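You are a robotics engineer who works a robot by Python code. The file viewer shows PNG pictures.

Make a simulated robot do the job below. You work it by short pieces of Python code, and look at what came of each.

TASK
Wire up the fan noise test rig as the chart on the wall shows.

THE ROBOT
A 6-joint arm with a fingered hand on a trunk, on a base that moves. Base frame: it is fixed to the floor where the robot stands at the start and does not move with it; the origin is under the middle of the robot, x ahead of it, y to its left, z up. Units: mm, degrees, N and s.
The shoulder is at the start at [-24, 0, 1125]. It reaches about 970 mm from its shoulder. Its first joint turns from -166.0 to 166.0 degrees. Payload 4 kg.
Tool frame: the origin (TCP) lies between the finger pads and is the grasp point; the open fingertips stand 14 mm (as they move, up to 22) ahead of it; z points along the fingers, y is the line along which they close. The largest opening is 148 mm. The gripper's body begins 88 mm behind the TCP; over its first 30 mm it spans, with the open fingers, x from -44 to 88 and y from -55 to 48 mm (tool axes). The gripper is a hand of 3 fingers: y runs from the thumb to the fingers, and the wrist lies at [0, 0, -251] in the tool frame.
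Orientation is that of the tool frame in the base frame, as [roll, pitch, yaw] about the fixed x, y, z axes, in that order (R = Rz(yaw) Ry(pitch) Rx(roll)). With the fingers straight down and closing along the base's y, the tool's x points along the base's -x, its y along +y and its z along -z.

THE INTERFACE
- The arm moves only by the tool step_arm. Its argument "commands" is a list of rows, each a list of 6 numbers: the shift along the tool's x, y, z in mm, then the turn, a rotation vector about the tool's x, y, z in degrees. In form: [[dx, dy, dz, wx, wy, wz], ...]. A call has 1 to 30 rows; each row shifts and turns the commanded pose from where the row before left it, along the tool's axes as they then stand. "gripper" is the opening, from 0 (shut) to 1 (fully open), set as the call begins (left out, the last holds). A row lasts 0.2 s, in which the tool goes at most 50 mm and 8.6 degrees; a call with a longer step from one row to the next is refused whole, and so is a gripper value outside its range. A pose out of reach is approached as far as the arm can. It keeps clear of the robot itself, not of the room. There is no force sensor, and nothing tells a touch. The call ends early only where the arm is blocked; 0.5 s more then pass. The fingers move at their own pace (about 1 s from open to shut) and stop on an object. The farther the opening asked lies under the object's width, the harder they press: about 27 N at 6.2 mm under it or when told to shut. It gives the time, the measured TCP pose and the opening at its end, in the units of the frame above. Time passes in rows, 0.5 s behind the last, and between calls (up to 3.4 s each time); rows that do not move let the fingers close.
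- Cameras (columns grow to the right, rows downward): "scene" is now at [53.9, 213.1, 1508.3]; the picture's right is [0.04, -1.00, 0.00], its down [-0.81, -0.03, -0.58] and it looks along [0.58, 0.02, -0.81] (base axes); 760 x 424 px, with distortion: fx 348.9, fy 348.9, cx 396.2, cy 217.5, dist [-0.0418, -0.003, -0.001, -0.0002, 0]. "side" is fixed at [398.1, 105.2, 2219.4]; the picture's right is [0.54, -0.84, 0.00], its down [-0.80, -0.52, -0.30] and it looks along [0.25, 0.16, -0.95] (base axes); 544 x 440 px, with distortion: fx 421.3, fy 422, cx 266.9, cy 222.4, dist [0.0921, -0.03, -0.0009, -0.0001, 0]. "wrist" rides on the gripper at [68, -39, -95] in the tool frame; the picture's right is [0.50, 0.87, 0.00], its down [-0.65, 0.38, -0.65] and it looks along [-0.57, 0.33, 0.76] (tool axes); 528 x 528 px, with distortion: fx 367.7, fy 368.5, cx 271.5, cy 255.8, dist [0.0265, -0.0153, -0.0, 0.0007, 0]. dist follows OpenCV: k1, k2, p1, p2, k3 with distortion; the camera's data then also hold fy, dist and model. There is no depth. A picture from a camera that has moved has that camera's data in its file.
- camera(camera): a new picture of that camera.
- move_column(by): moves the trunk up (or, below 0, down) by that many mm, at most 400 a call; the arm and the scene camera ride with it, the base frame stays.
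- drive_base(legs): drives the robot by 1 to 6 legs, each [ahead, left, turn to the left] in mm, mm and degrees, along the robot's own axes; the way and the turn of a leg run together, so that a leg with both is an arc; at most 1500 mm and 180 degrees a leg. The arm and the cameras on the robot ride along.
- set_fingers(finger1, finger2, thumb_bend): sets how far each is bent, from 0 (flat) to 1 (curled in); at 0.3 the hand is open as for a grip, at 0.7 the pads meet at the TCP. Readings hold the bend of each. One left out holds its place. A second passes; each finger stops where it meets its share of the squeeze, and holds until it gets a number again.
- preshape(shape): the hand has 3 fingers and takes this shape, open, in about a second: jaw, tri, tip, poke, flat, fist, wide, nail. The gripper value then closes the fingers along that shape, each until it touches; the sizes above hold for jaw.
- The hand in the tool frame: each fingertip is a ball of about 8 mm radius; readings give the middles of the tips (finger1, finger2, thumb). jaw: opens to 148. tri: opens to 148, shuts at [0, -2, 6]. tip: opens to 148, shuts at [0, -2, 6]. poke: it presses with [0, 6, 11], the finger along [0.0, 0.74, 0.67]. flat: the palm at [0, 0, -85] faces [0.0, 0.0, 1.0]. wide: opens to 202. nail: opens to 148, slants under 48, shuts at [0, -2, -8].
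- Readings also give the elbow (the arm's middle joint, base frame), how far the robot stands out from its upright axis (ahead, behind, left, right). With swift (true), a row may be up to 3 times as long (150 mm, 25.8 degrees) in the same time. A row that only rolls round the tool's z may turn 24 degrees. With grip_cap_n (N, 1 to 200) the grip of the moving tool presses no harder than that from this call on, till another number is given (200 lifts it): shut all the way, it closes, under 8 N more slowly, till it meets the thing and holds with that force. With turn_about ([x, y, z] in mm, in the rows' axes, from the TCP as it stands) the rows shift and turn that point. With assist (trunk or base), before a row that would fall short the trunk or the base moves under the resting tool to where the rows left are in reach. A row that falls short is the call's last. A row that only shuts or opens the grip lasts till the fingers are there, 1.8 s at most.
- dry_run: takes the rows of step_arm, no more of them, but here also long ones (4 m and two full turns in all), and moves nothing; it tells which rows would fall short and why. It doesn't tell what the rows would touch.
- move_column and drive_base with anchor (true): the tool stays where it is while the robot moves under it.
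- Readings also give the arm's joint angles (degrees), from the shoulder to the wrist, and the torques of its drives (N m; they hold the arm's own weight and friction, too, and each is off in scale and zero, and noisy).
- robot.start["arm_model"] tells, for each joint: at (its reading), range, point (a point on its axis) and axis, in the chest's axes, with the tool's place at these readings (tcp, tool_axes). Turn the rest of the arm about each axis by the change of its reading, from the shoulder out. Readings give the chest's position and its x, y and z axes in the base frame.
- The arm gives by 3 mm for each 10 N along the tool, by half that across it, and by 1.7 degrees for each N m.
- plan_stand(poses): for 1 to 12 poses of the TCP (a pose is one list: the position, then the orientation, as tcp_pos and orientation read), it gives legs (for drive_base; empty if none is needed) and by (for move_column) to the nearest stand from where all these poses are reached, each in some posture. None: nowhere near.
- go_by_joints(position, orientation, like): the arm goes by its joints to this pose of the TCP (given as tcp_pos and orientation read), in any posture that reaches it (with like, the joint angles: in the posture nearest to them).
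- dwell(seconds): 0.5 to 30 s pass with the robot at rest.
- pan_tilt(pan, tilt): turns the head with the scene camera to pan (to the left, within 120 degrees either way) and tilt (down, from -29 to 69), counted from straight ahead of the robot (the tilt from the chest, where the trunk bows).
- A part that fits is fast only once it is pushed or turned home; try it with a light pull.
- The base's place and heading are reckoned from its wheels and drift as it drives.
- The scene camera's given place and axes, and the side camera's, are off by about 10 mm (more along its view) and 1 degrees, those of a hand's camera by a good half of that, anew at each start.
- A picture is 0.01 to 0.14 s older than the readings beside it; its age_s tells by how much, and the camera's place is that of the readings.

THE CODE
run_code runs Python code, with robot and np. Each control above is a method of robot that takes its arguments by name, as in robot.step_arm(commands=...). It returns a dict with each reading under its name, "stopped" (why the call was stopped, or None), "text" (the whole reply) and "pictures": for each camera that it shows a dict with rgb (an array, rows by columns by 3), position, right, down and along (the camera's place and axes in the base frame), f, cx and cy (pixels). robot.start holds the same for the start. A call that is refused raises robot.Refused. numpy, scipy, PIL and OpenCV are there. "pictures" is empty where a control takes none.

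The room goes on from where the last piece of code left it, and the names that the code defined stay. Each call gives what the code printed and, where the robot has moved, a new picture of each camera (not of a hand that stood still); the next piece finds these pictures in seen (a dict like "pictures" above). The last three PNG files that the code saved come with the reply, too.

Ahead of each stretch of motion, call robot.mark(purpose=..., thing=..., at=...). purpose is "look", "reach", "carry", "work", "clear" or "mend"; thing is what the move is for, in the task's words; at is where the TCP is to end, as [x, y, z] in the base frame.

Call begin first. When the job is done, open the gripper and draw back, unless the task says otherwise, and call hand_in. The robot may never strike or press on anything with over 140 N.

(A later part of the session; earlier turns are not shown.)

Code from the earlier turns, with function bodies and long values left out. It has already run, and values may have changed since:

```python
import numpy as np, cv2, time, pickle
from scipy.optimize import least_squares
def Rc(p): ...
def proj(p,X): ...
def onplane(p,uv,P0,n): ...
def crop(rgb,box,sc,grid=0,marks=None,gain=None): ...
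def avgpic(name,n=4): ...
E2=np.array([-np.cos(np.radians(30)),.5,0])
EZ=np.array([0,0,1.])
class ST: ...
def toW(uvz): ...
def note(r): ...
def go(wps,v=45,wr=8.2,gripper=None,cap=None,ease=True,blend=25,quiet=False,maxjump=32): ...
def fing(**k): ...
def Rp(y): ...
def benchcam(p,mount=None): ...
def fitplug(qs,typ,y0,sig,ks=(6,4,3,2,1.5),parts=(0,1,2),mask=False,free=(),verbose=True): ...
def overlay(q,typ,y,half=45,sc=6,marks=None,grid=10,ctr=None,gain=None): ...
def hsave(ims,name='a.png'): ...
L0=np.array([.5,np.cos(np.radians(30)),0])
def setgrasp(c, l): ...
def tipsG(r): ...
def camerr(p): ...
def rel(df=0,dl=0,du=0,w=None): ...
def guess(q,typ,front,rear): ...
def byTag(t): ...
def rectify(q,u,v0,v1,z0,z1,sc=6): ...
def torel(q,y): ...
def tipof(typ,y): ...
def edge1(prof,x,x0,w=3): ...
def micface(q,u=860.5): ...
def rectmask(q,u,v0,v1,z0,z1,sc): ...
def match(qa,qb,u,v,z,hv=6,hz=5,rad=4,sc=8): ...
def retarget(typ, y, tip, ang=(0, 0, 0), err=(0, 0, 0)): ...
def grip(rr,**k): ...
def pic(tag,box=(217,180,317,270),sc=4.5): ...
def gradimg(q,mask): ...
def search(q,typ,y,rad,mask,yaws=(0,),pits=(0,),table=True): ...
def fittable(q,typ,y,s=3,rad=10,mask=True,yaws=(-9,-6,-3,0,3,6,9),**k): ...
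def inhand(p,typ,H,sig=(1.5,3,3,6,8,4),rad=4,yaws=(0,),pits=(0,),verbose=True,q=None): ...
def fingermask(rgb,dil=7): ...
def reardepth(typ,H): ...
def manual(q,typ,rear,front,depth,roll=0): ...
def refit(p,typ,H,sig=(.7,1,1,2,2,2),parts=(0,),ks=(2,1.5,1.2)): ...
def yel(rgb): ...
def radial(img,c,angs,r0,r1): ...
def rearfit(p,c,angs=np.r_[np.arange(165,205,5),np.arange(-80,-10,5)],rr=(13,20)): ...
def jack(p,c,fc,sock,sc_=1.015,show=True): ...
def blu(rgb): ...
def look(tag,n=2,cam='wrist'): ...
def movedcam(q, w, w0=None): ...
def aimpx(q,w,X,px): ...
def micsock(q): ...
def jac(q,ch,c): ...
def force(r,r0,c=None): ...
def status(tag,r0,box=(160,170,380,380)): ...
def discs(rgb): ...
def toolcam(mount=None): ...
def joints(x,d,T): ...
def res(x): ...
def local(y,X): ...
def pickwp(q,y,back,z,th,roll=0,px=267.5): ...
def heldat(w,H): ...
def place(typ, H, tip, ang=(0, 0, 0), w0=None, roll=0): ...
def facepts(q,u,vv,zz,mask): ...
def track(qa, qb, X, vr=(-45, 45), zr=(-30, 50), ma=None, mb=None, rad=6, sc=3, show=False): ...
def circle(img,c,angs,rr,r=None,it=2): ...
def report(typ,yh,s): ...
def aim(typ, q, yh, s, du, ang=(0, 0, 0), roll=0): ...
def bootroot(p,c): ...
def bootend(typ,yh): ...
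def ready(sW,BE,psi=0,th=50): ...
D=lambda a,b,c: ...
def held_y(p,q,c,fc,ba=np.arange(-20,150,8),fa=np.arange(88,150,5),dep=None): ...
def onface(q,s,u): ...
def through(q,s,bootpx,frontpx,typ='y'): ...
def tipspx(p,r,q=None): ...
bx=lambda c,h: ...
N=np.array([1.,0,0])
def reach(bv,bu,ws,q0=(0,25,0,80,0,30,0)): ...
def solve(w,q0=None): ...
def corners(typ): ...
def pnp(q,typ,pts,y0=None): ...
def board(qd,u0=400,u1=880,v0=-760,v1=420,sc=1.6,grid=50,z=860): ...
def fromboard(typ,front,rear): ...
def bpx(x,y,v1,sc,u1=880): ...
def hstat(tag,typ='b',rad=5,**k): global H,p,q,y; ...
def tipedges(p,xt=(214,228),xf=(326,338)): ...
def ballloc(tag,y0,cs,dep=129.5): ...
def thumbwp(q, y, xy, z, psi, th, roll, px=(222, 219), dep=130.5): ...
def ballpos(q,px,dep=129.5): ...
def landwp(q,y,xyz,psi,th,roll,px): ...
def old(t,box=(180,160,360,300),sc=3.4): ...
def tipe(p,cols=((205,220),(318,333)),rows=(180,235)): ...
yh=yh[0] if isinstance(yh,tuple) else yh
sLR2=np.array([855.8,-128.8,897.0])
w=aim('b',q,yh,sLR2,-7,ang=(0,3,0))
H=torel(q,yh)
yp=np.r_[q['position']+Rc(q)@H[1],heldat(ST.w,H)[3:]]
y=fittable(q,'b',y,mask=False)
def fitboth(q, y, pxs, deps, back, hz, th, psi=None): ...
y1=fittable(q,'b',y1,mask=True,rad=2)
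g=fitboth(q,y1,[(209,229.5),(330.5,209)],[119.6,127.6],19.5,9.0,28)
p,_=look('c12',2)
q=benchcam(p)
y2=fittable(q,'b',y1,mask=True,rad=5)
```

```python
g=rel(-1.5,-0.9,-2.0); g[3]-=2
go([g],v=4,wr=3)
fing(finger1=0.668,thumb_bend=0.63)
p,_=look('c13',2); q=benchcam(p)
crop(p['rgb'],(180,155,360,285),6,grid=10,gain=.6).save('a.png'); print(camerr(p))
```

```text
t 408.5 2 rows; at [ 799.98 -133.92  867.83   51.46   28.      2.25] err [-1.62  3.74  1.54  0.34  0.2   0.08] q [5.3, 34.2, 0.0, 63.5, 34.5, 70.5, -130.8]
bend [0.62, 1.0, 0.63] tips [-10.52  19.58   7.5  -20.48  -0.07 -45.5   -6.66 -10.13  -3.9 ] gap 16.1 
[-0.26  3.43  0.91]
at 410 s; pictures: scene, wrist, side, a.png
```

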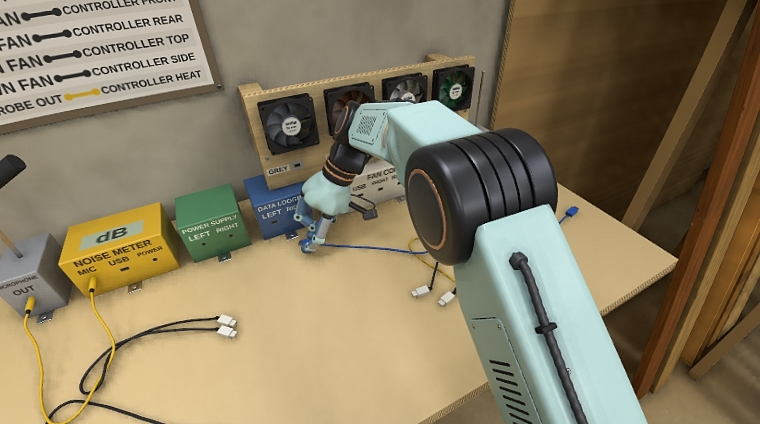

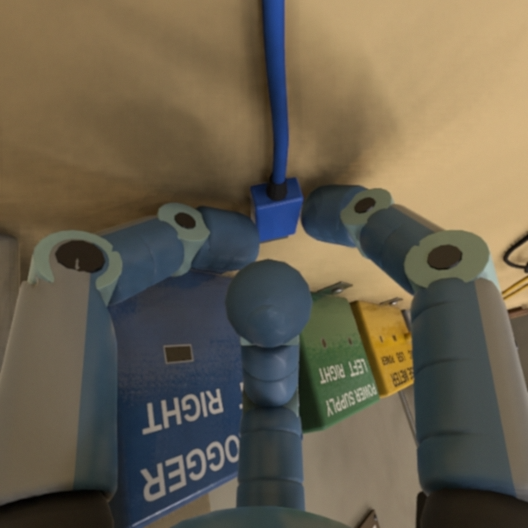

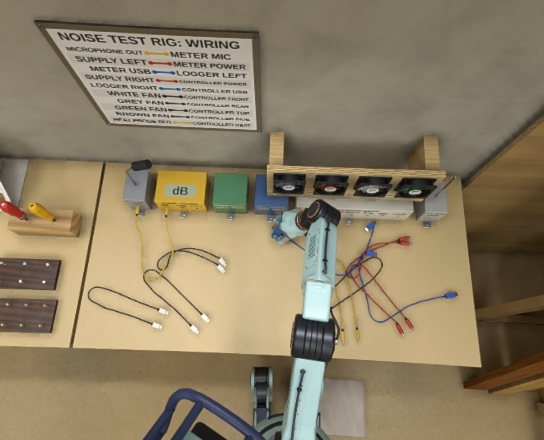

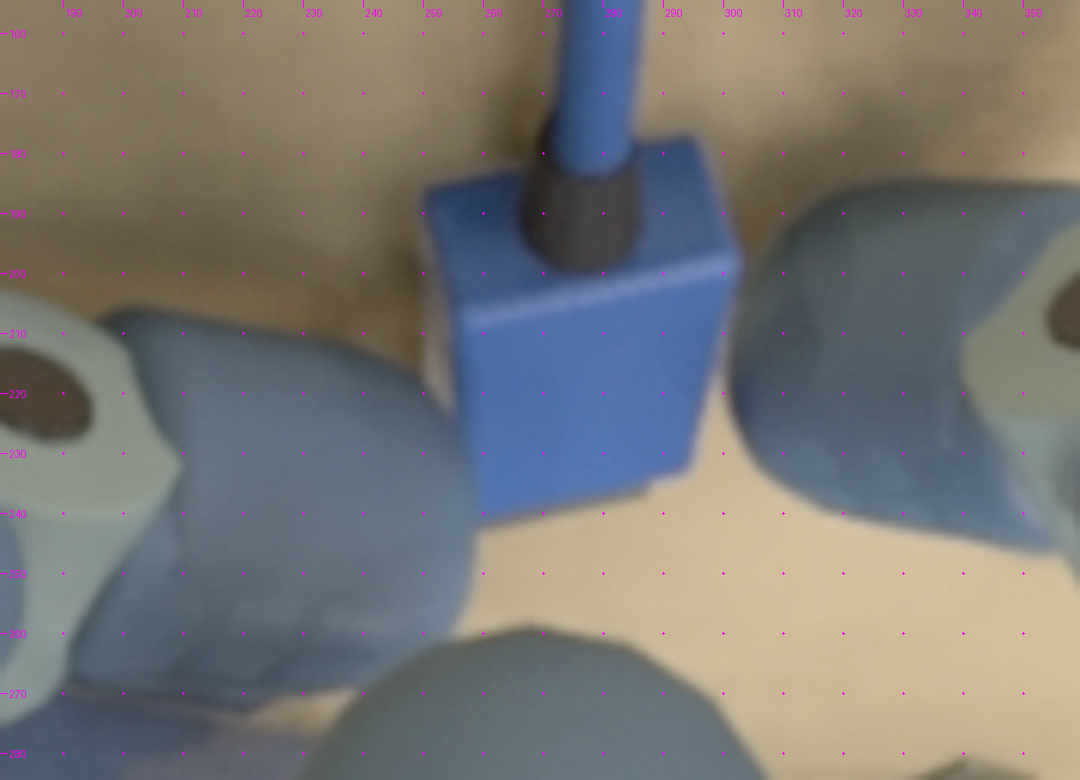

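```python
setgrasp([-11,0,-8],[0,1,0]); print(ST.w)
w=ST.w.copy(); w[2]+=3; w[3]=50; w[4]=29; w[5]=0; w[:2]+=[0,2]
go([w],v=6,wr=4,gripper=(2*22.5-16)/148,cap=200)
p,_=look('c14',2); q=benchcam(p)
y1=fittable(q,'b',y2,mask=True,rad=10)
overlay(q,'b',y1,(100,80),5,gain=.6,ctr=(268,225)).save('a.png'); print(tipsG(ST.r).ravel(),camerr(p),tipe(p))
```

```text
[ 799.87 -139.37  876.28   55.32   28.71   13.23]
t 411.0 6 rows; at [ 799.87 -137.37  879.28   50.     29.      0.  ] err [-2.4   2.3   0.69  0.55 -0.02  0.02] q [2.4, 24.8, 0.0, 79.2, 31.6, 49.9, -131.9]
fit b [ 807.57 -119.64  861.69   55.16    1.64   -0.64] +- [0.57 0.77 0.44 0.36 0.57 0.99] n [142] med 0.24 
[-11.22  20.57  -7.7   21.7    0.98  -8.1  -11.97 -20.34  -8.2 ] [-0.41  1.69  0.6 ] [207.9 207.1]
at 411 s; pictures: scene, wrist, side, a.png
```

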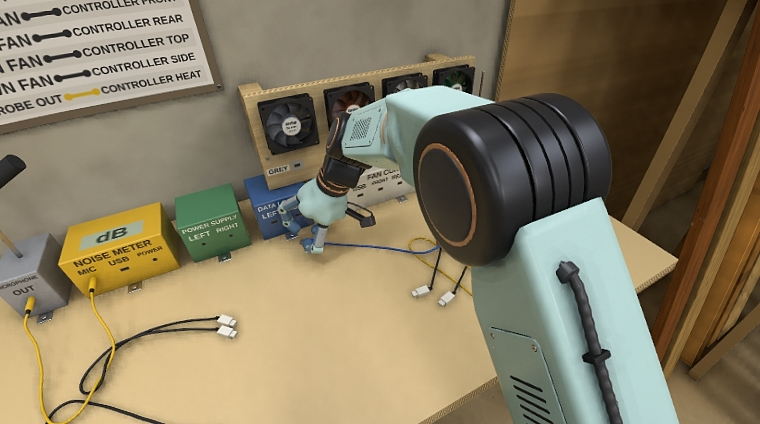

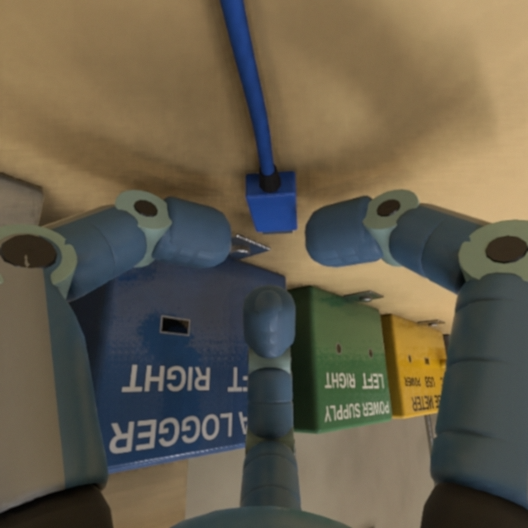

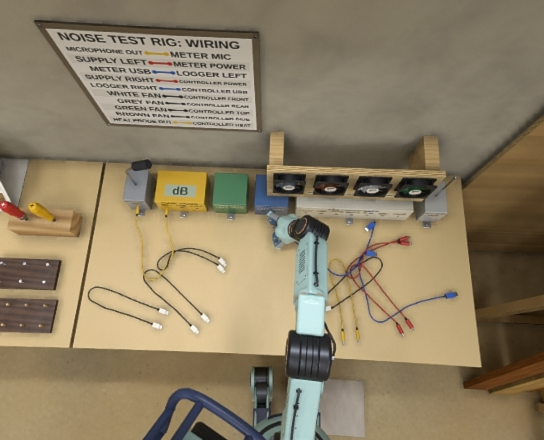

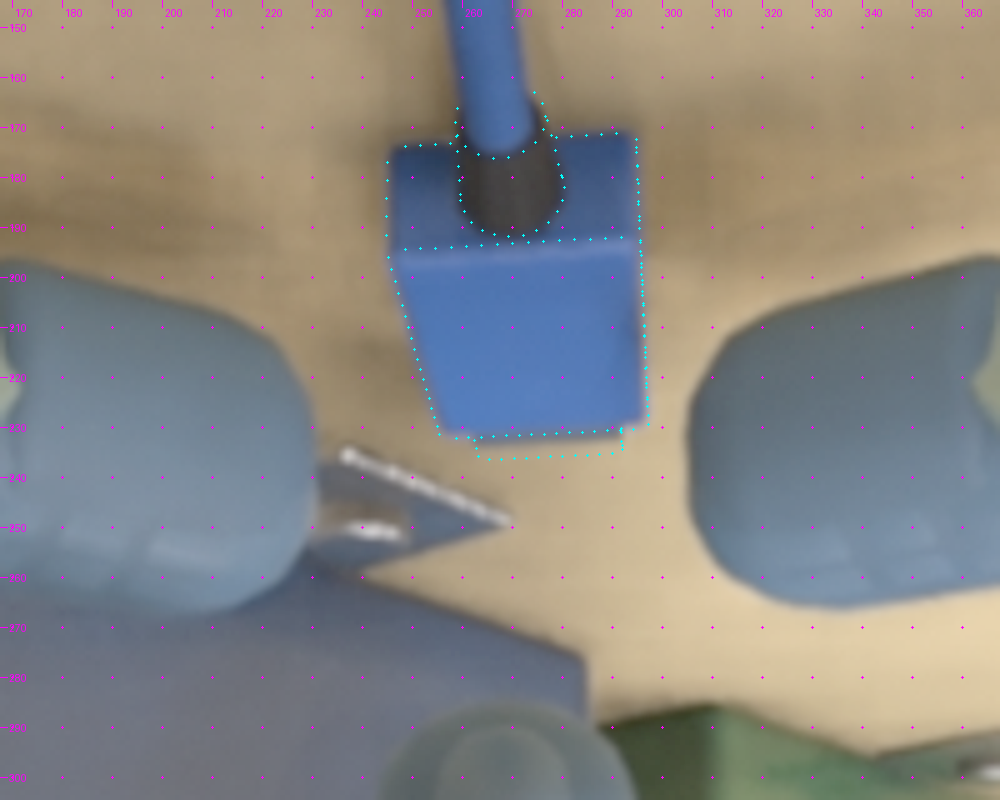

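```python
NPX=[(206.5,237),(328.5,236)]
y1[2]=861.4; y1[4:]=0
g=fitboth(q,y1,NPX,[117,117],20.5,5.5,29); print(g)
robot.mark(purpose='reach',thing='blue plug',at=list(np.round(toW(g[:3]),0)))
go([g],v=5,wr=3,cap=6)
p,_=look('c15',1); ims=[crop(p['rgb'],(200,175,340,305),4.4,grid=10,gain=.6)]; print(tipsG(ST.r).ravel(),camerr(p),tipe(p))
grip(14.5,grip_cap_n=6)
p,_=look('c16',1); ims.append(crop(p['rgb'],(200,175,340,305),4.4,grid=10,gain=.6)); print(ST.r['width'],camerr(p))
hsave(ims,'a.png')
```

```text
[ 798.89 -135.82  865.97   54.63   29.      0.02]
t 412.4 5 rows; at [ 798.89 -135.82  865.97   54.63   29.      0.02] err [-2.3   3.94  2.2   0.24 -0.03 -0.21] q [2.5, 26.5, 0.0, 78.3, 32.6, 51.3, -136.9]
[-10.6   19.63  -9.8   21.7    0.98  -8.1  -10.65 -19.25  -8.4 ] [-0.84  3.66  2.71] [210.8 211.9]
t 413.1 [ -7.73  15.2   -8.3   16.26  -0.04  -7.7   -8.05 -14.75  -9.8 ]
19.0 [0.46 3.12 1.21]
at 413 s; pictures: scene, wrist, side, a.png
```

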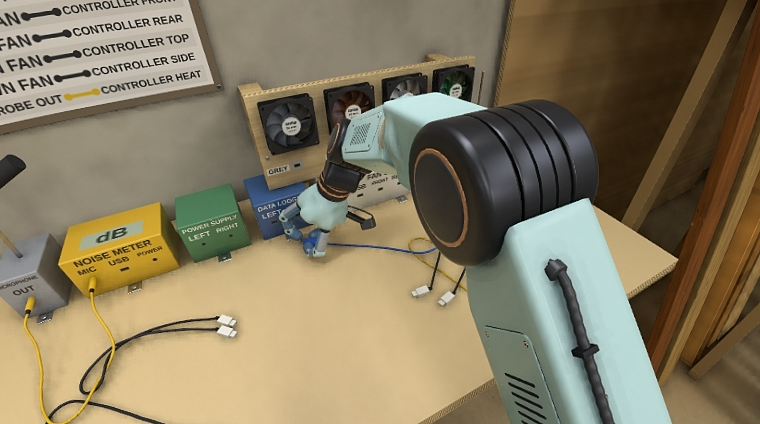

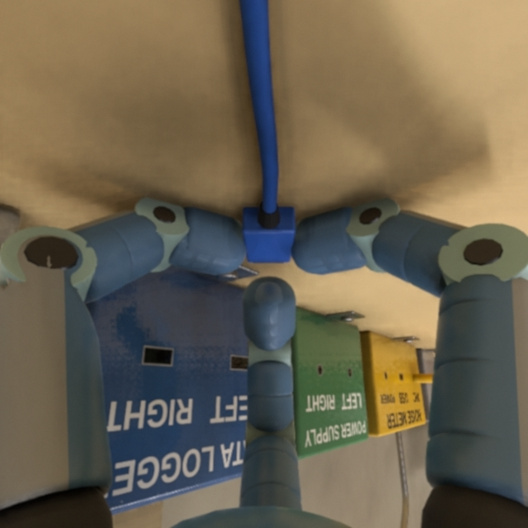

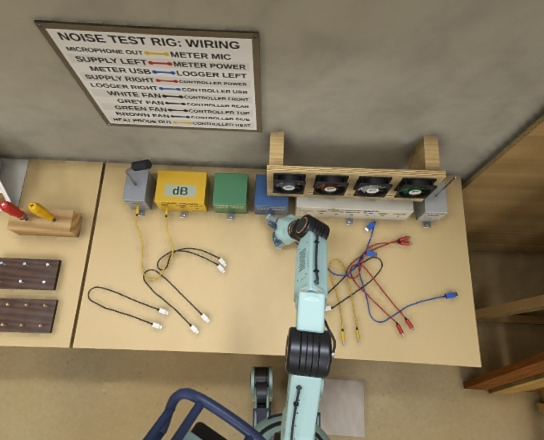

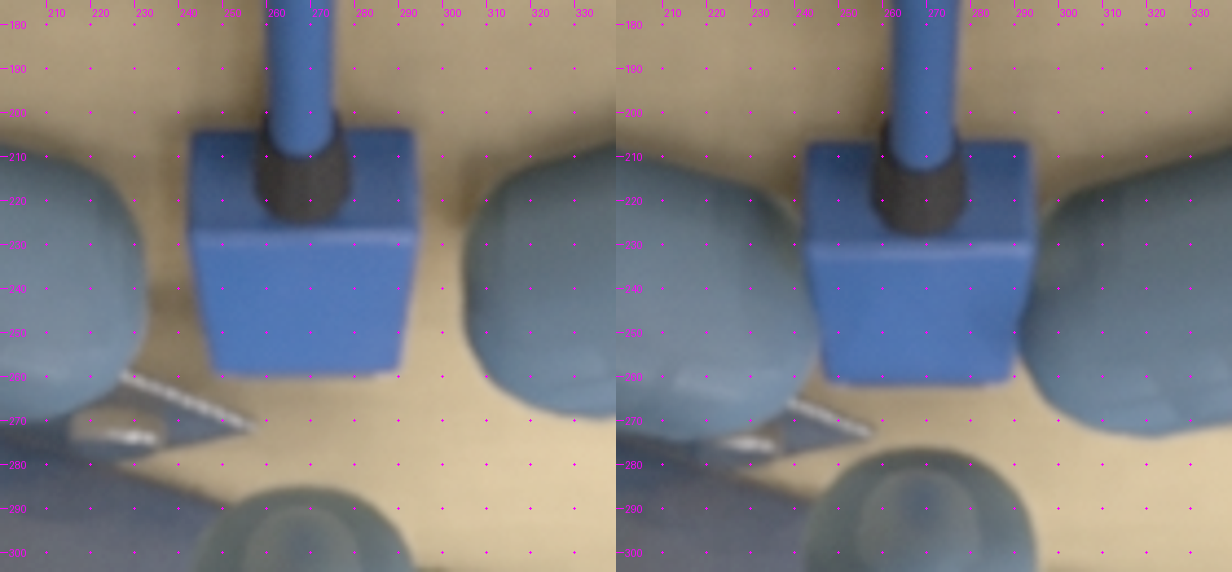

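```python
robot.mark(purpose='carry',thing='blue plug',at=list(np.round(toW(rel(0,0,12)[:3]),0)))
r=robot.step_arm(commands=[[0]*6]); note(r)
p,_=look('c17',1); ims=[crop(p['rgb'],(200,175,340,305),4.4,grid=10,gain=.6)]; print(r['time'],r['width'],tipsG(ST.r).ravel(),camerr(p))
go([rel(0,0,14)],v=7)
p,_=look('c18',1); ims.append(crop(p['rgb'],(200,175,340,305),4.4,grid=10,gain=.6)); print(ST.r['width'],tipsG(ST.r).ravel(),camerr(p))
hsave(ims,'a.png')
```

```text
413.8 17.4 [ -5.53  15.43  -7.4   10.83   0.56 -11.2   -8.05 -14.75  -9.8 ] [-0.45  3.54  0.61]
t 414.9 4 rows; at [ 798.89 -135.82  879.97   54.63   29.      0.02] err [-0.77  2.79  1.8   0.23 -0.02 -0.  ] q [2.5, 25.8, 0.0, 77.4, 31.9, 52.7, -135.7]
17.4 [ -7.05  14.58  -8.    12.61   1.04  -9.7   -8.29 -14.96  -7.1 ] [-0.14  4.06  0.41]
at 415 s; pictures: scene, wrist, side, a.png
```

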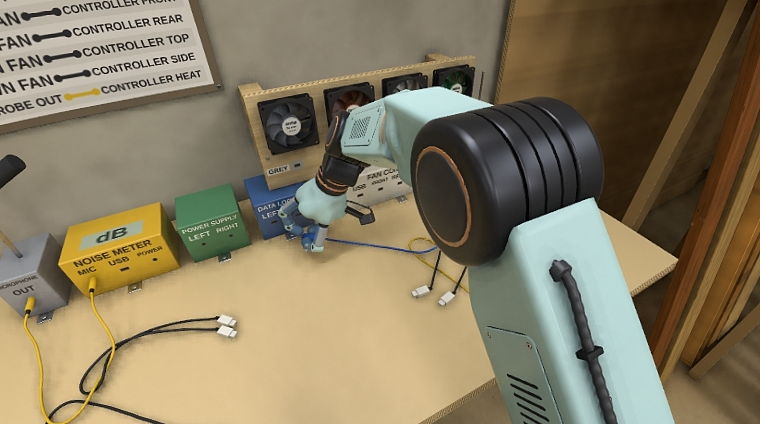

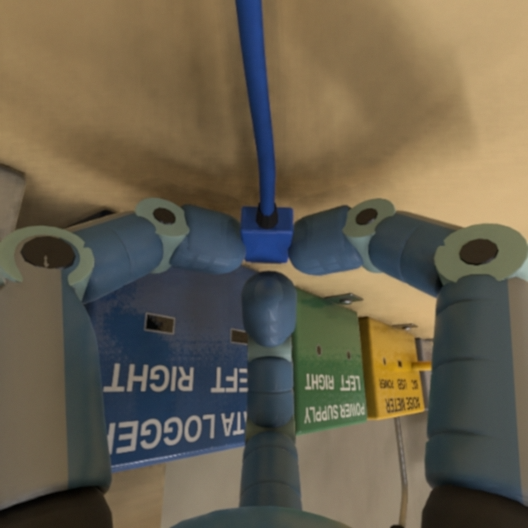

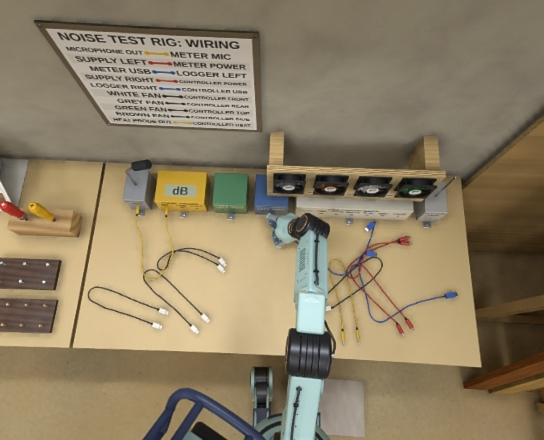

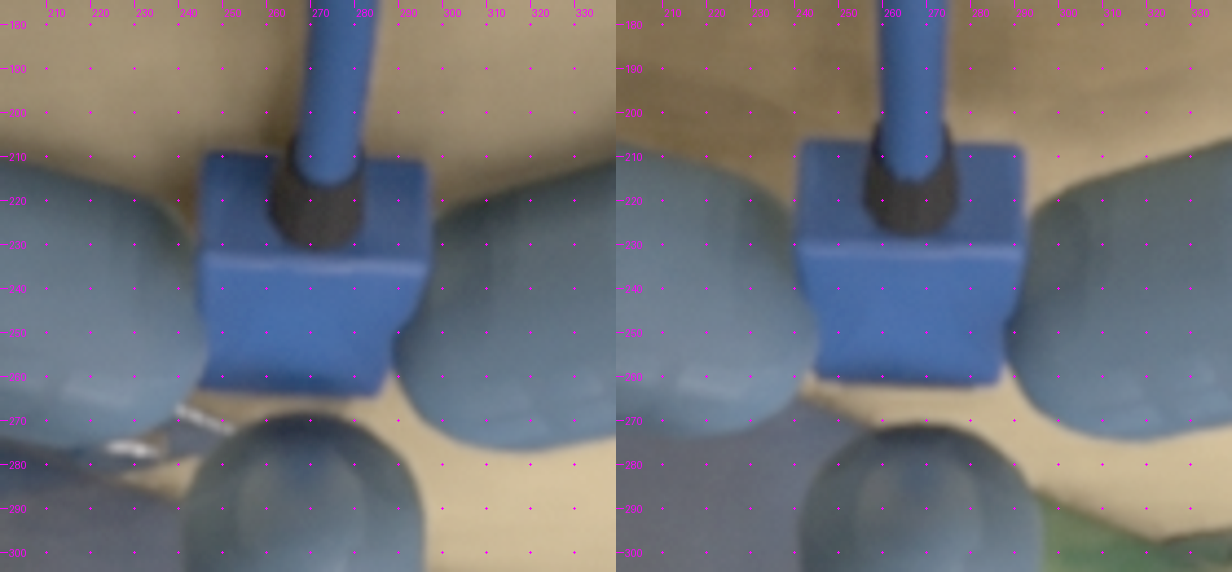

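```python
fing(finger2=1.0)
p,_=look('c19',1); ims=[crop(p['rgb'],(200,175,340,305),4.4,grid=10,gain=.6)]; print(ST.r['time'],ST.r['width'],tipsG(ST.r).ravel(),camerr(p))
go([[795,-133,884,25,29,0]],v=10,wr=6)
p,_=look('c20',3); q=benchcam(p); ims.append(crop(p['rgb'],(200,175,340,305),4.4,grid=10,gain=.6)); print(ST.r['width'],tipsG(ST.r).ravel(),camerr(p))
hsave(ims,'a.png')
```

```text
bend [0.71, 0.78, 0.58] tips [ -7.05  14.58  -8.     5.27   0.53 -16.    -8.29 -14.96  -7.1 ] gap 13.6 
415.9 14.6 [ -7.05  14.58  -8.     5.27   0.53 -16.    -8.29 -14.96  -7.1 ] [-0.06  4.01  0.31]
t 417.6 7 rows; at [ 795. -133.  884.   25.   29.    0.] err [-1.45  4.06  0.02  0.21 -0.23  0.06] q [-2.3, 19.6, 0.0, 87.5, 19.4, 35.4, -98.0]
14.5 [ -8.1   14.37  -7.2    3.6    1.04 -16.8   -8.64 -15.57  -7.6 ] [1.3  5.17 0.67]
at 418 s; pictures: scene, wrist, side, a.png
```

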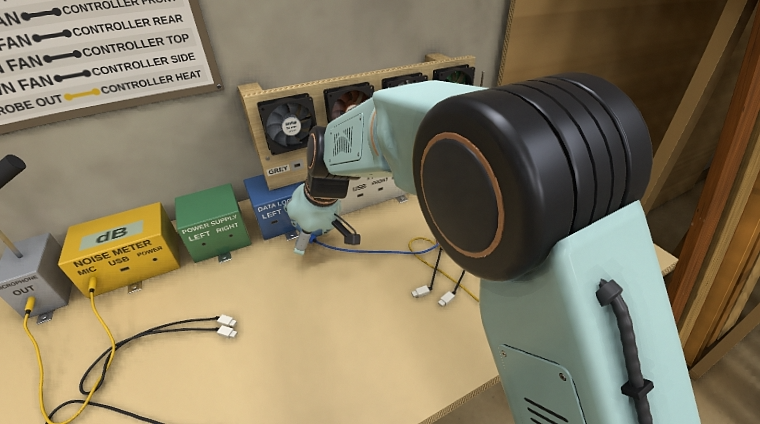

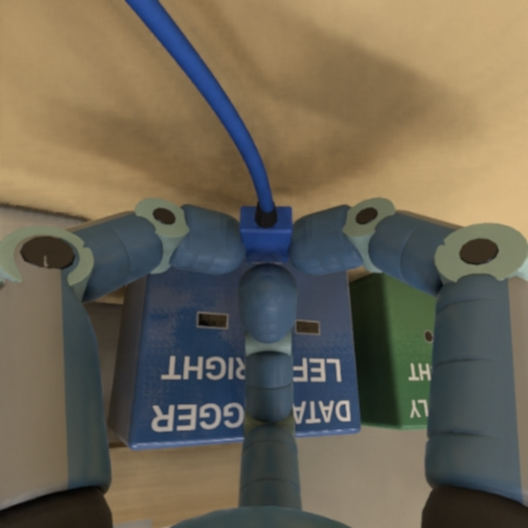

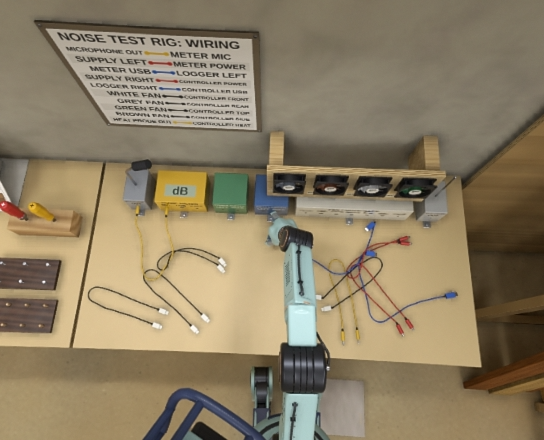

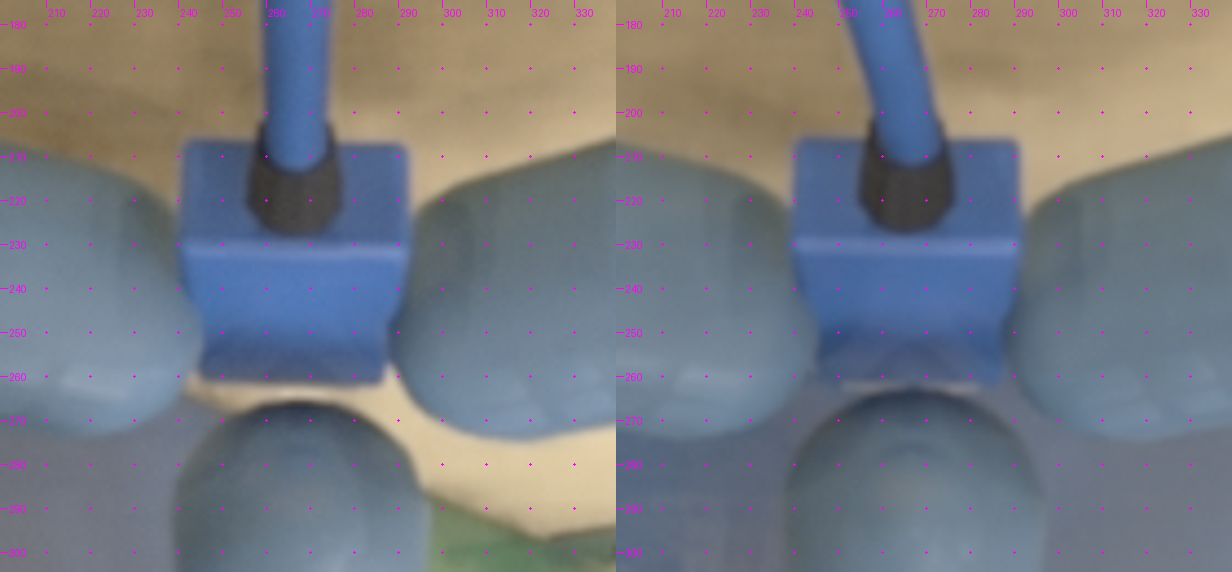

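```python
tc=toolcam(); print({k:v for k,v in tc.items() if k!='rgb'})
print(E2,L0,EZ)
def rzof(px,side,off=10):
    d=E2*(-.5)+side*L0*.866; n=E2*(-.866)-side*L0*.5   # finger plane direction and the normal toward the camera side
    X=onplane(tc,[px],n*off,n)[0]; return np.round([X@d,X[2]],1)
for nm,L in dict(nail17=[(165,214),(47,253),(367,215),(483,252)],nail23=[(146,208),(27,250),(387,208),(505,249)],jaw16=[(186,212),(106,261),(350,206),(429,257)],jaw27=[(186,212),(106,261),(385,198),(467,252)]).items():
    print(nm,'thumb D,M',rzof(L[0],-1,9),rzof(L[1],-1,11),'f1 D,M',rzof(L[2],1,9),rzof(L[3],1,11))
ps=avgpic('scene',3); pd=avgpic('side',3)
hsave([crop(ps['rgb'],(270,180,370,280),7),crop(p['rgb'],(200,240,340,528),2.43,grid=20)],'a.png')
```

```text
{'position': array([-87.94,   1.11, -98.83]), 'right': array([ 0.01,  1.  , -0.01]), 'down': array([ 0.75, -0.01, -0.66]), 'along': array([0.66, 0.  , 0.75]), 'f': 367.7, 'cx': 271.5, 'cy': 255.8, 'fy': 368.5, 'dist': array([ 0.03, -0.02, -0.  ,  0.  ,  0.  ]), 'model': 'radial', 'age_s': 0.11}
[-0.87  0.5   0.  ] [0.5  0.87 0.  ] [0. 0. 1.]
nail17 thumb D,M [47.3 42.1] [91.  17.6] f1 D,M [488.7 637.7] [-356.4 -347.3]
nail23 thumb D,M [57.2 47.2] [100.1  19.7] f1 D,M [5321.5 6880.9] [-295.1 -288.8]
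jaw16 thumb D,M [37.9 43.6] [65.1 12.3] f1 D,M [276.7 401.2] [-1177. -1142.]
jaw27 thumb D,M [37.9 43.6] [65.1 12.3] f1 D,M [45950.8 62662.6] [-425.1 -416.2]
at 418 s; pictures: a.png
```

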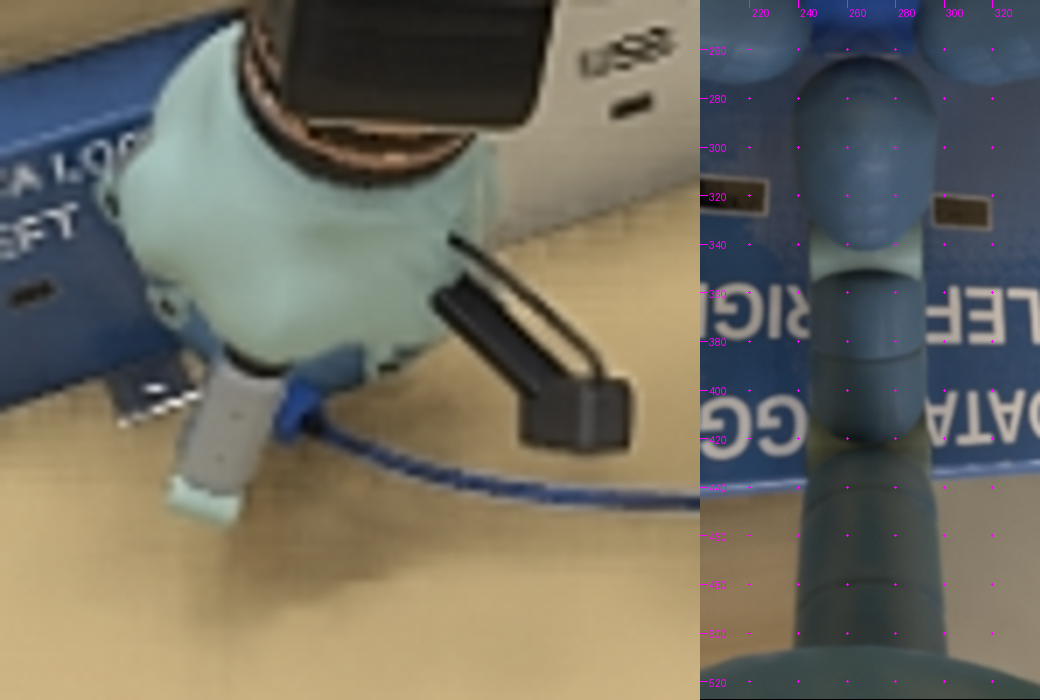

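```python
def rzof(px,side,off=10):
    d=np.array([-.5,side*.866,0]); n=np.array([-.866,-side*.5,0])
    X=onplane(tc,[px],n*off,n)[0]; return np.round([X@d,X[2]],1)
for nm,L in dict(nail17=[(165,214),(47,253),(367,215),(483,252)],nail23=[(146,208),(27,250),(387,208),(505,249)],jaw16=[(186,212),(106,261),(350,206),(429,257)],jaw27=[(186,212),(106,261),(385,198),(467,252)]).items():
    print(nm,'thumb D,M',rzof(L[0],-1,9),rzof(L[1],-1,11),'f1 D,M',rzof(L[2],1,9),rzof(L[3],1,11))
for X in [(-8.1,14.4,-7.2),(-8.6,-15.6,-7.6),(3.6,1,-16.8),(-20.5,0,-45.5)]: print(X,proj(tc,np.array([X],float)),(np.array(X)-tc['position'])@tc['along'])
```

```text
nail17 thumb D,M [ 38.9 -10.6] [ 58.1 -40.7] f1 D,M [ 38.6 -11.9] [ 57.8 -41.7]
nail23 thumb D,M [ 44.2 -11.4] [ 61.4 -41.7] f1 D,M [ 44.3 -12.7] [ 61.4 -42.9]
jaw16 thumb D,M [33.4 -5.6] [ 47.4 -37.4] f1 D,M [34.7 -4.3] [ 48.2 -37.6]
jaw27 thumb D,M [33.4 -5.6] [ 47.4 -37.4] f1 D,M [44.9 -8. ] [ 55.3 -40.2]
(-8.1, 14.4, -7.2) [[310.62 254.86]] 121.5721061070946
(-8.6, -15.6, -7.6) [[219.56 255.48]] 120.85304330638101
(3.6, 1, -16.8) [[270.56 301.  ]] 122.00226049420266
(-20.5, 0, -45.5) [[266.31 324.32]] 84.5300590413989
at 418 s; pictures: none, as the robot has not moved
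```

```python
go([[793,-133,880,22,29,0]],v=10,wr=6,cap=14)
p,_=look('c21',1); ims=[crop(p['rgb'],(200,175,340,305),4.4,grid=10,gain=.6)]; print(ST.r['bend'],tipsG(ST.r).ravel())
if ST.r['bend'][1]<0.85:
    fing(finger2=1.0)
    p,_=look('c22',1); ims.append(crop(p['rgb'],(200,175,340,305),4.4,grid=10,gain=.6))
hsave(ims,'a.png')
```

```text
t 418.2 1 rows; at [ 793. -133.  880.   22.   29.    0.] err [-2.25  4.31 -0.87  0.39 -0.3   0.32] q [-3.0, 19.2, 0.0, 88.9, 17.2, 33.4, -93.2]
[0.71, 0.86, 0.58] [ -8.1   14.37  -7.2   -4.6    0.23 -25.3   -8.64 -15.57  -7.6 ]
at 418 s; pictures: scene, wrist, side, a.png
```

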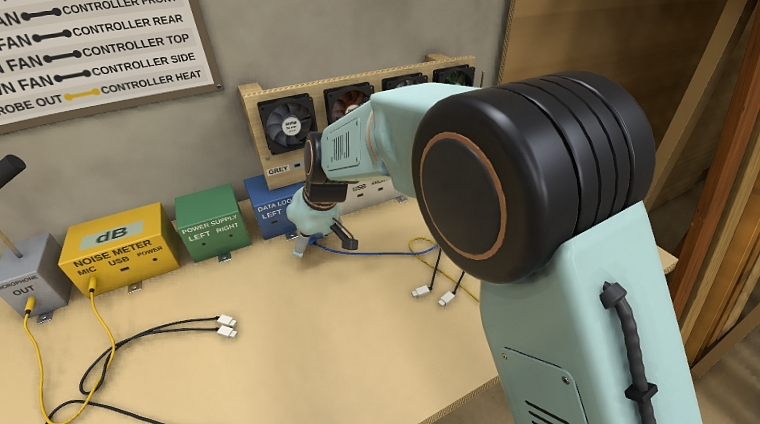

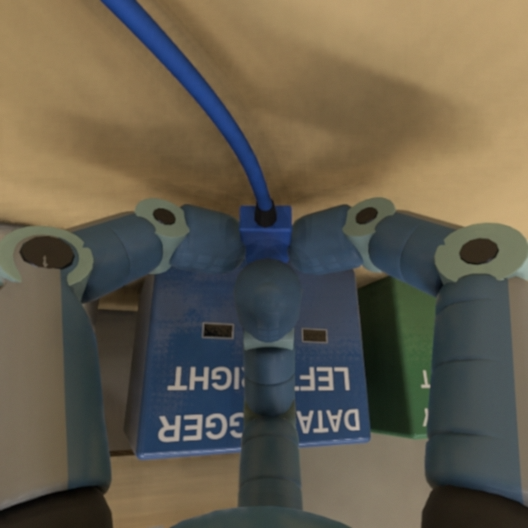

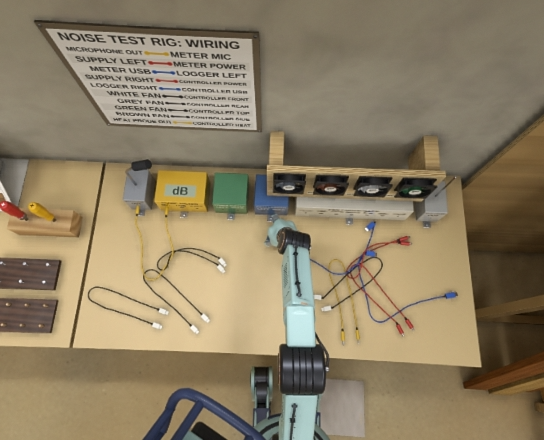

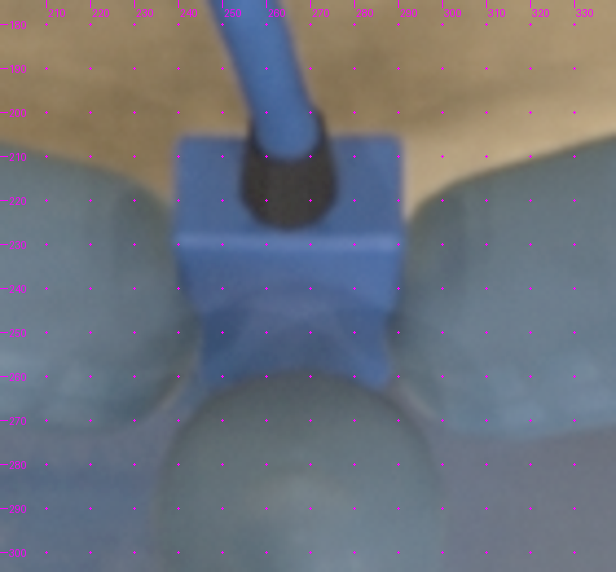

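```python
q18=benchcam(byTag('c18')['pics']['wrist'])
yh=pnp(q18,'b',dict(Rbl=(241.3,206),Rbr=(292.3,206.5),Rtl=(240.5,229.5),Rtr=(292.5,230),Ftl=(244.8,261),Ftr=(287,261.8)))
yh=fitplug([q18],'b',yh,(1.5,3,3,6,8,6),ks=(2,1.5,1.2),parts=(0,),mask=False); H=torel(q18,yh)
im0=overlay(q18,'b',yh,(45,45),7,gain=.6,ctr=(267,235))
p,_=look('c21b',3); q=benchcam(p)
yp=np.r_[q['position']+Rc(q)@H[1],heldat(ST.w,H)[3:]]
yh=fitplug([q],'b',yp,(1,1,1,2,2,2),ks=(2,1.5,1.2),parts=(0,),mask=False); H=torel(q,yh); print(yp,yh)
hsave([im0,overlay(q,'b',yh,(45,45),7,gain=.6,ctr=(267,235)),crop(p['rgb'],(190,310,340,360),4.5,grid=10,gain=.6)],'a.png')
print(onplane(q,[(217.5,330.3),(314.5,335.3)],[855.8,0,0],N))
```

```text
pnp [ 809.51 -117.15  873.89   53.55    1.32    0.69] rms 0.41
fit b [ 809.23 -118.09  874.63   52.78    2.04    2.01] +- [0.63 0.99 0.41 0.92 0.56 1.33] n [66] med 0.22 
fit b [ 808.44 -123.66  875.     21.79    2.17    0.75] +- [0.74 0.52 0.44 0.98 0.8  1.36] n [55] med 0.26 
[ 808.67 -123.8   875.27   19.96    2.14    2.21] [ 808.44 -123.66  875.     21.79    2.17    0.75]
[[ 855.8  -128.96  897.14]
 [ 855.8   -78.69  897.28]]
at 418 s; pictures: a.png
```

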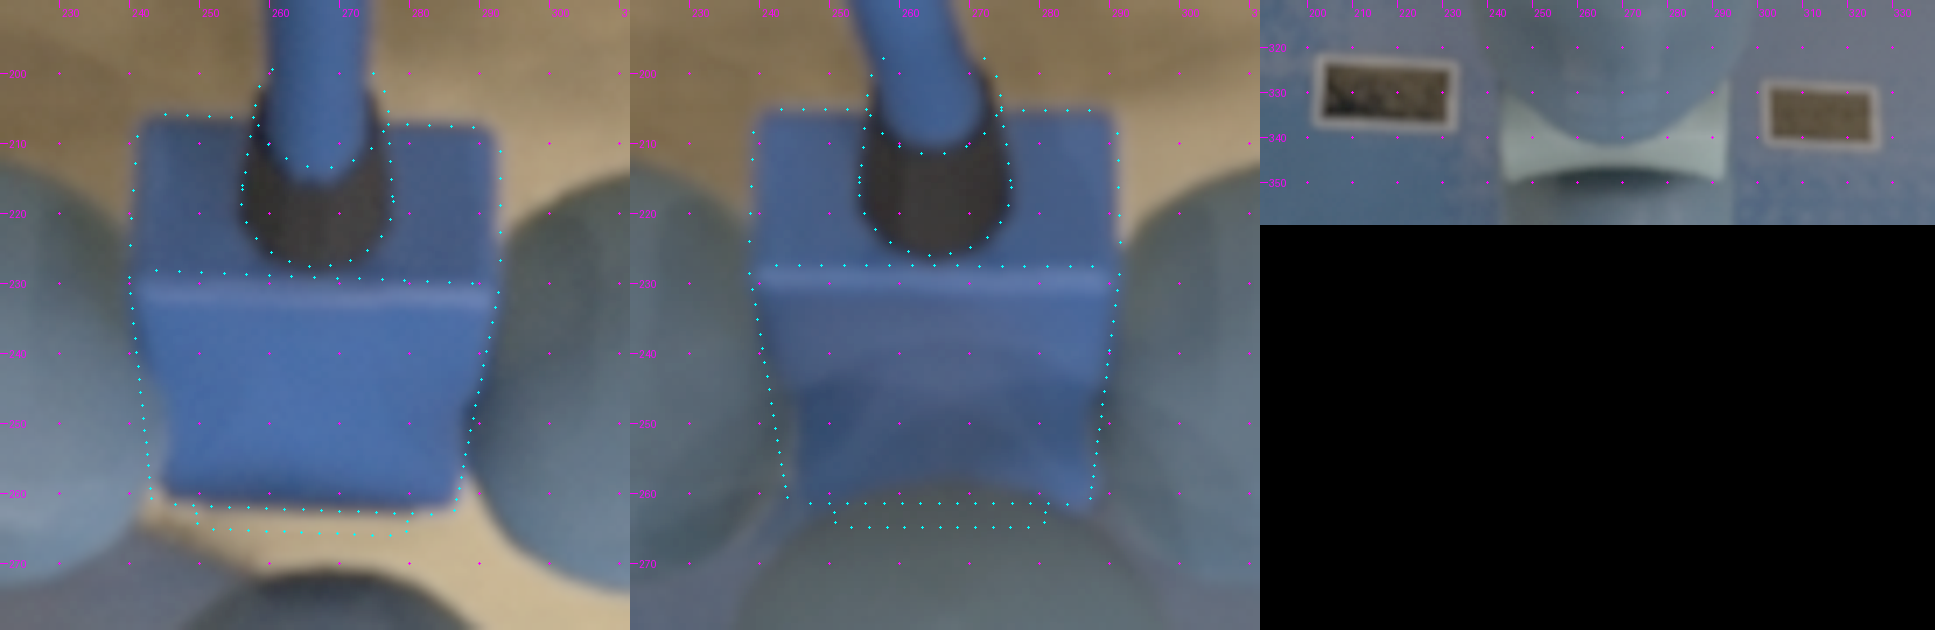

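```python
ims=[]
for t,c in (('c4',(272,152)),('c14',(270,203)),('c15',(268,232))):
    ims.append(crop(byTag(t)['pics']['wrist']['rgb'],(c[0]-32,c[1]-40,c[0]+32,c[1]+40),10,grid=10,gain=.6))
hsave(ims,'a.png')
```

```text
at 418 s; pictures: a.png
```

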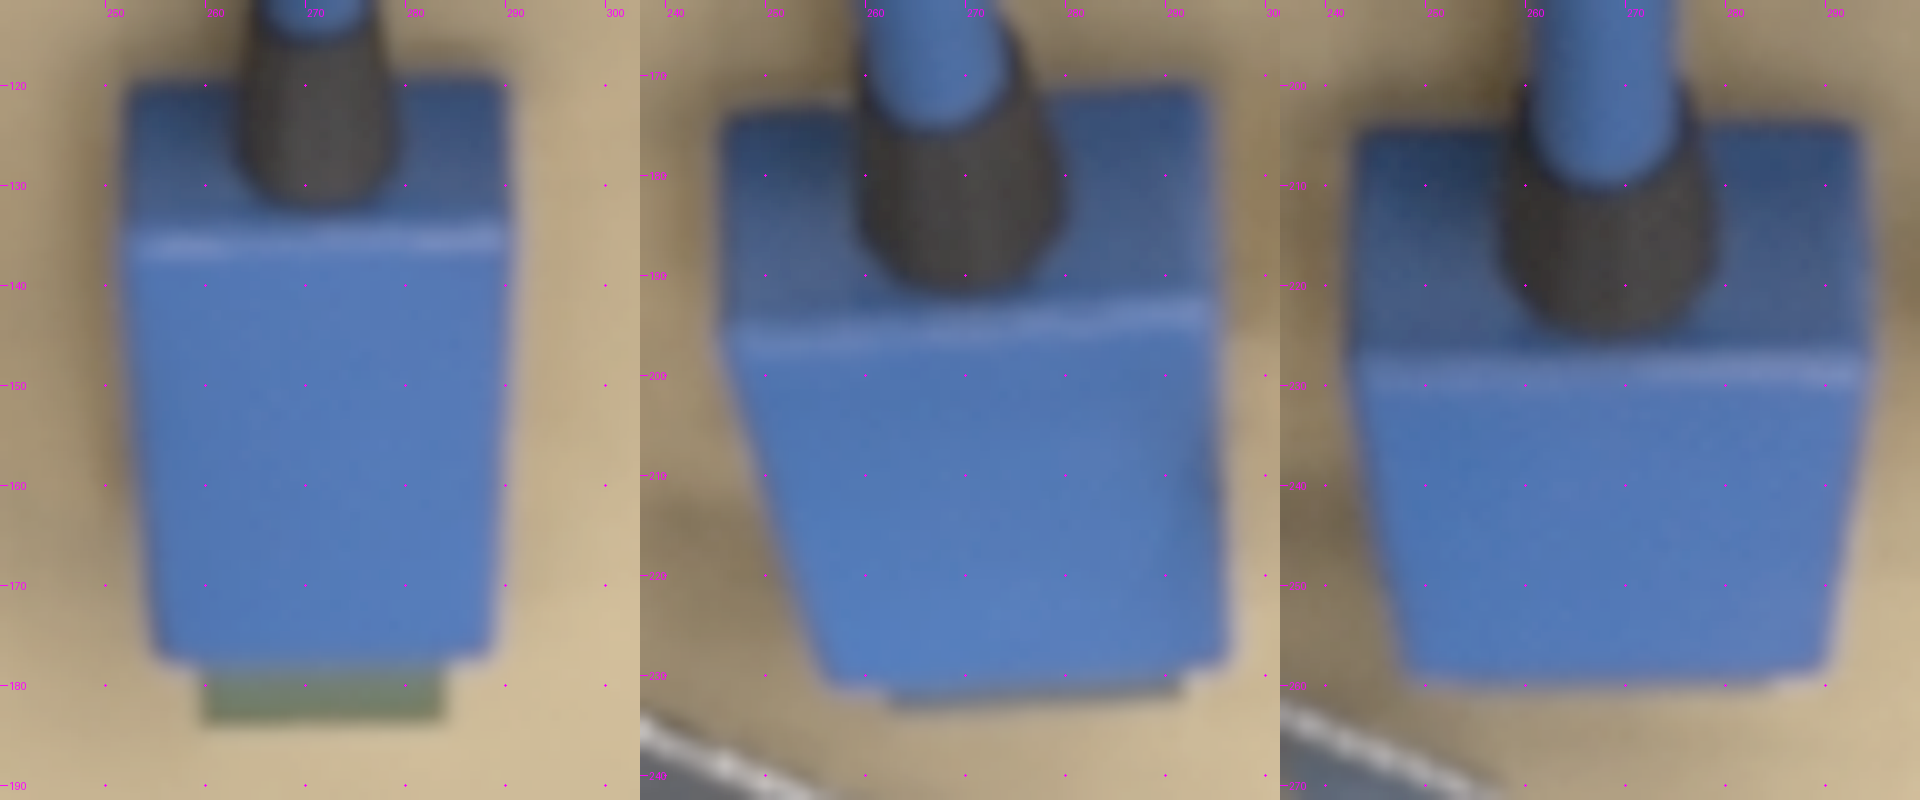

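```python
obs={'c4':dict(rb=(271.3,119.2),hl=(271.2,135.8),ft=(271.8,177.6),tp=(271.7,183.7),l=(251.7,135),r=(290.8,134.5),tl=(259.5,183.5),tr=(283.8,183.3)),
'c14':dict(rb=(269.8,172.3),hl=(270,195),ft=(275.8,230.5),tp=(277.1,232.9),l=(245,195),r=(295.2,192),tl=(262.3,233.3),tr=(292,232)),
'c15':dict(rb=(268,203.8),hl=(268.3,228.7),ft=(269,259.7),tp=(269,260.2),l=(242,227),r=(294.6,226.5))}
qs={t:benchcam(byTag(t)['pics']['wrist']) for t in obs}
def res_(x,rr=0.9,W=16):
    L,Hh,Lp,Hp,Wp=x[:5]; out=[]
    for i,(t,o) in enumerate(obs.items()):
        yy=np.r_[x[5+4*i:9+4*i],0,0]; k=rr*.27
        P=dict(rb=(-L+k*1.6,0,-Hh/2+k*.6),hl=(-L+k,0,Hh/2-k),ft=(-k*1.6,0,Hh/2-k*.6),tp=(Lp,0,Hp/2),l=(-L+rr,-W/2,Hh/2-rr),r=(-L+rr,W/2,Hh/2-rr),tl=(Lp,-Wp/2,Hp/2),tr=(Lp,Wp/2,Hp/2))
        for kx,uv in o.items():
            e=proj(qs[t],np.array([P[kx]])@Rp(yy).T+yy[:3])[0]-uv
            out+=list(e if kx not in('l','r') else e*[1,.2])
    return np.array(out)
x0=np.r_[28,8.2,8,4.4,12, 770.8,-110,861.5,52.7, 807.6,-119.6,861.5,55, 807.6,-119.6,861.5,55]
s=least_squares(res_,x0); print(s.x,np.sqrt(np.mean(s.fun**2)),np.sqrt(np.diag(np.linalg.inv(s.jac.T@s.jac)))[:5]*.3)
```

```text
[  28.22    8.91    7.92    3.25   12.16  773.59 -106.49  857.73   52.44  809.03 -118.07  860.05   54.9   807.87 -117.    860.96   54.89] 0.15153772625555384 [0.26 0.1  0.61 0.61 0.16]
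at 418 s; pictures: none, as the robot has not moved
```

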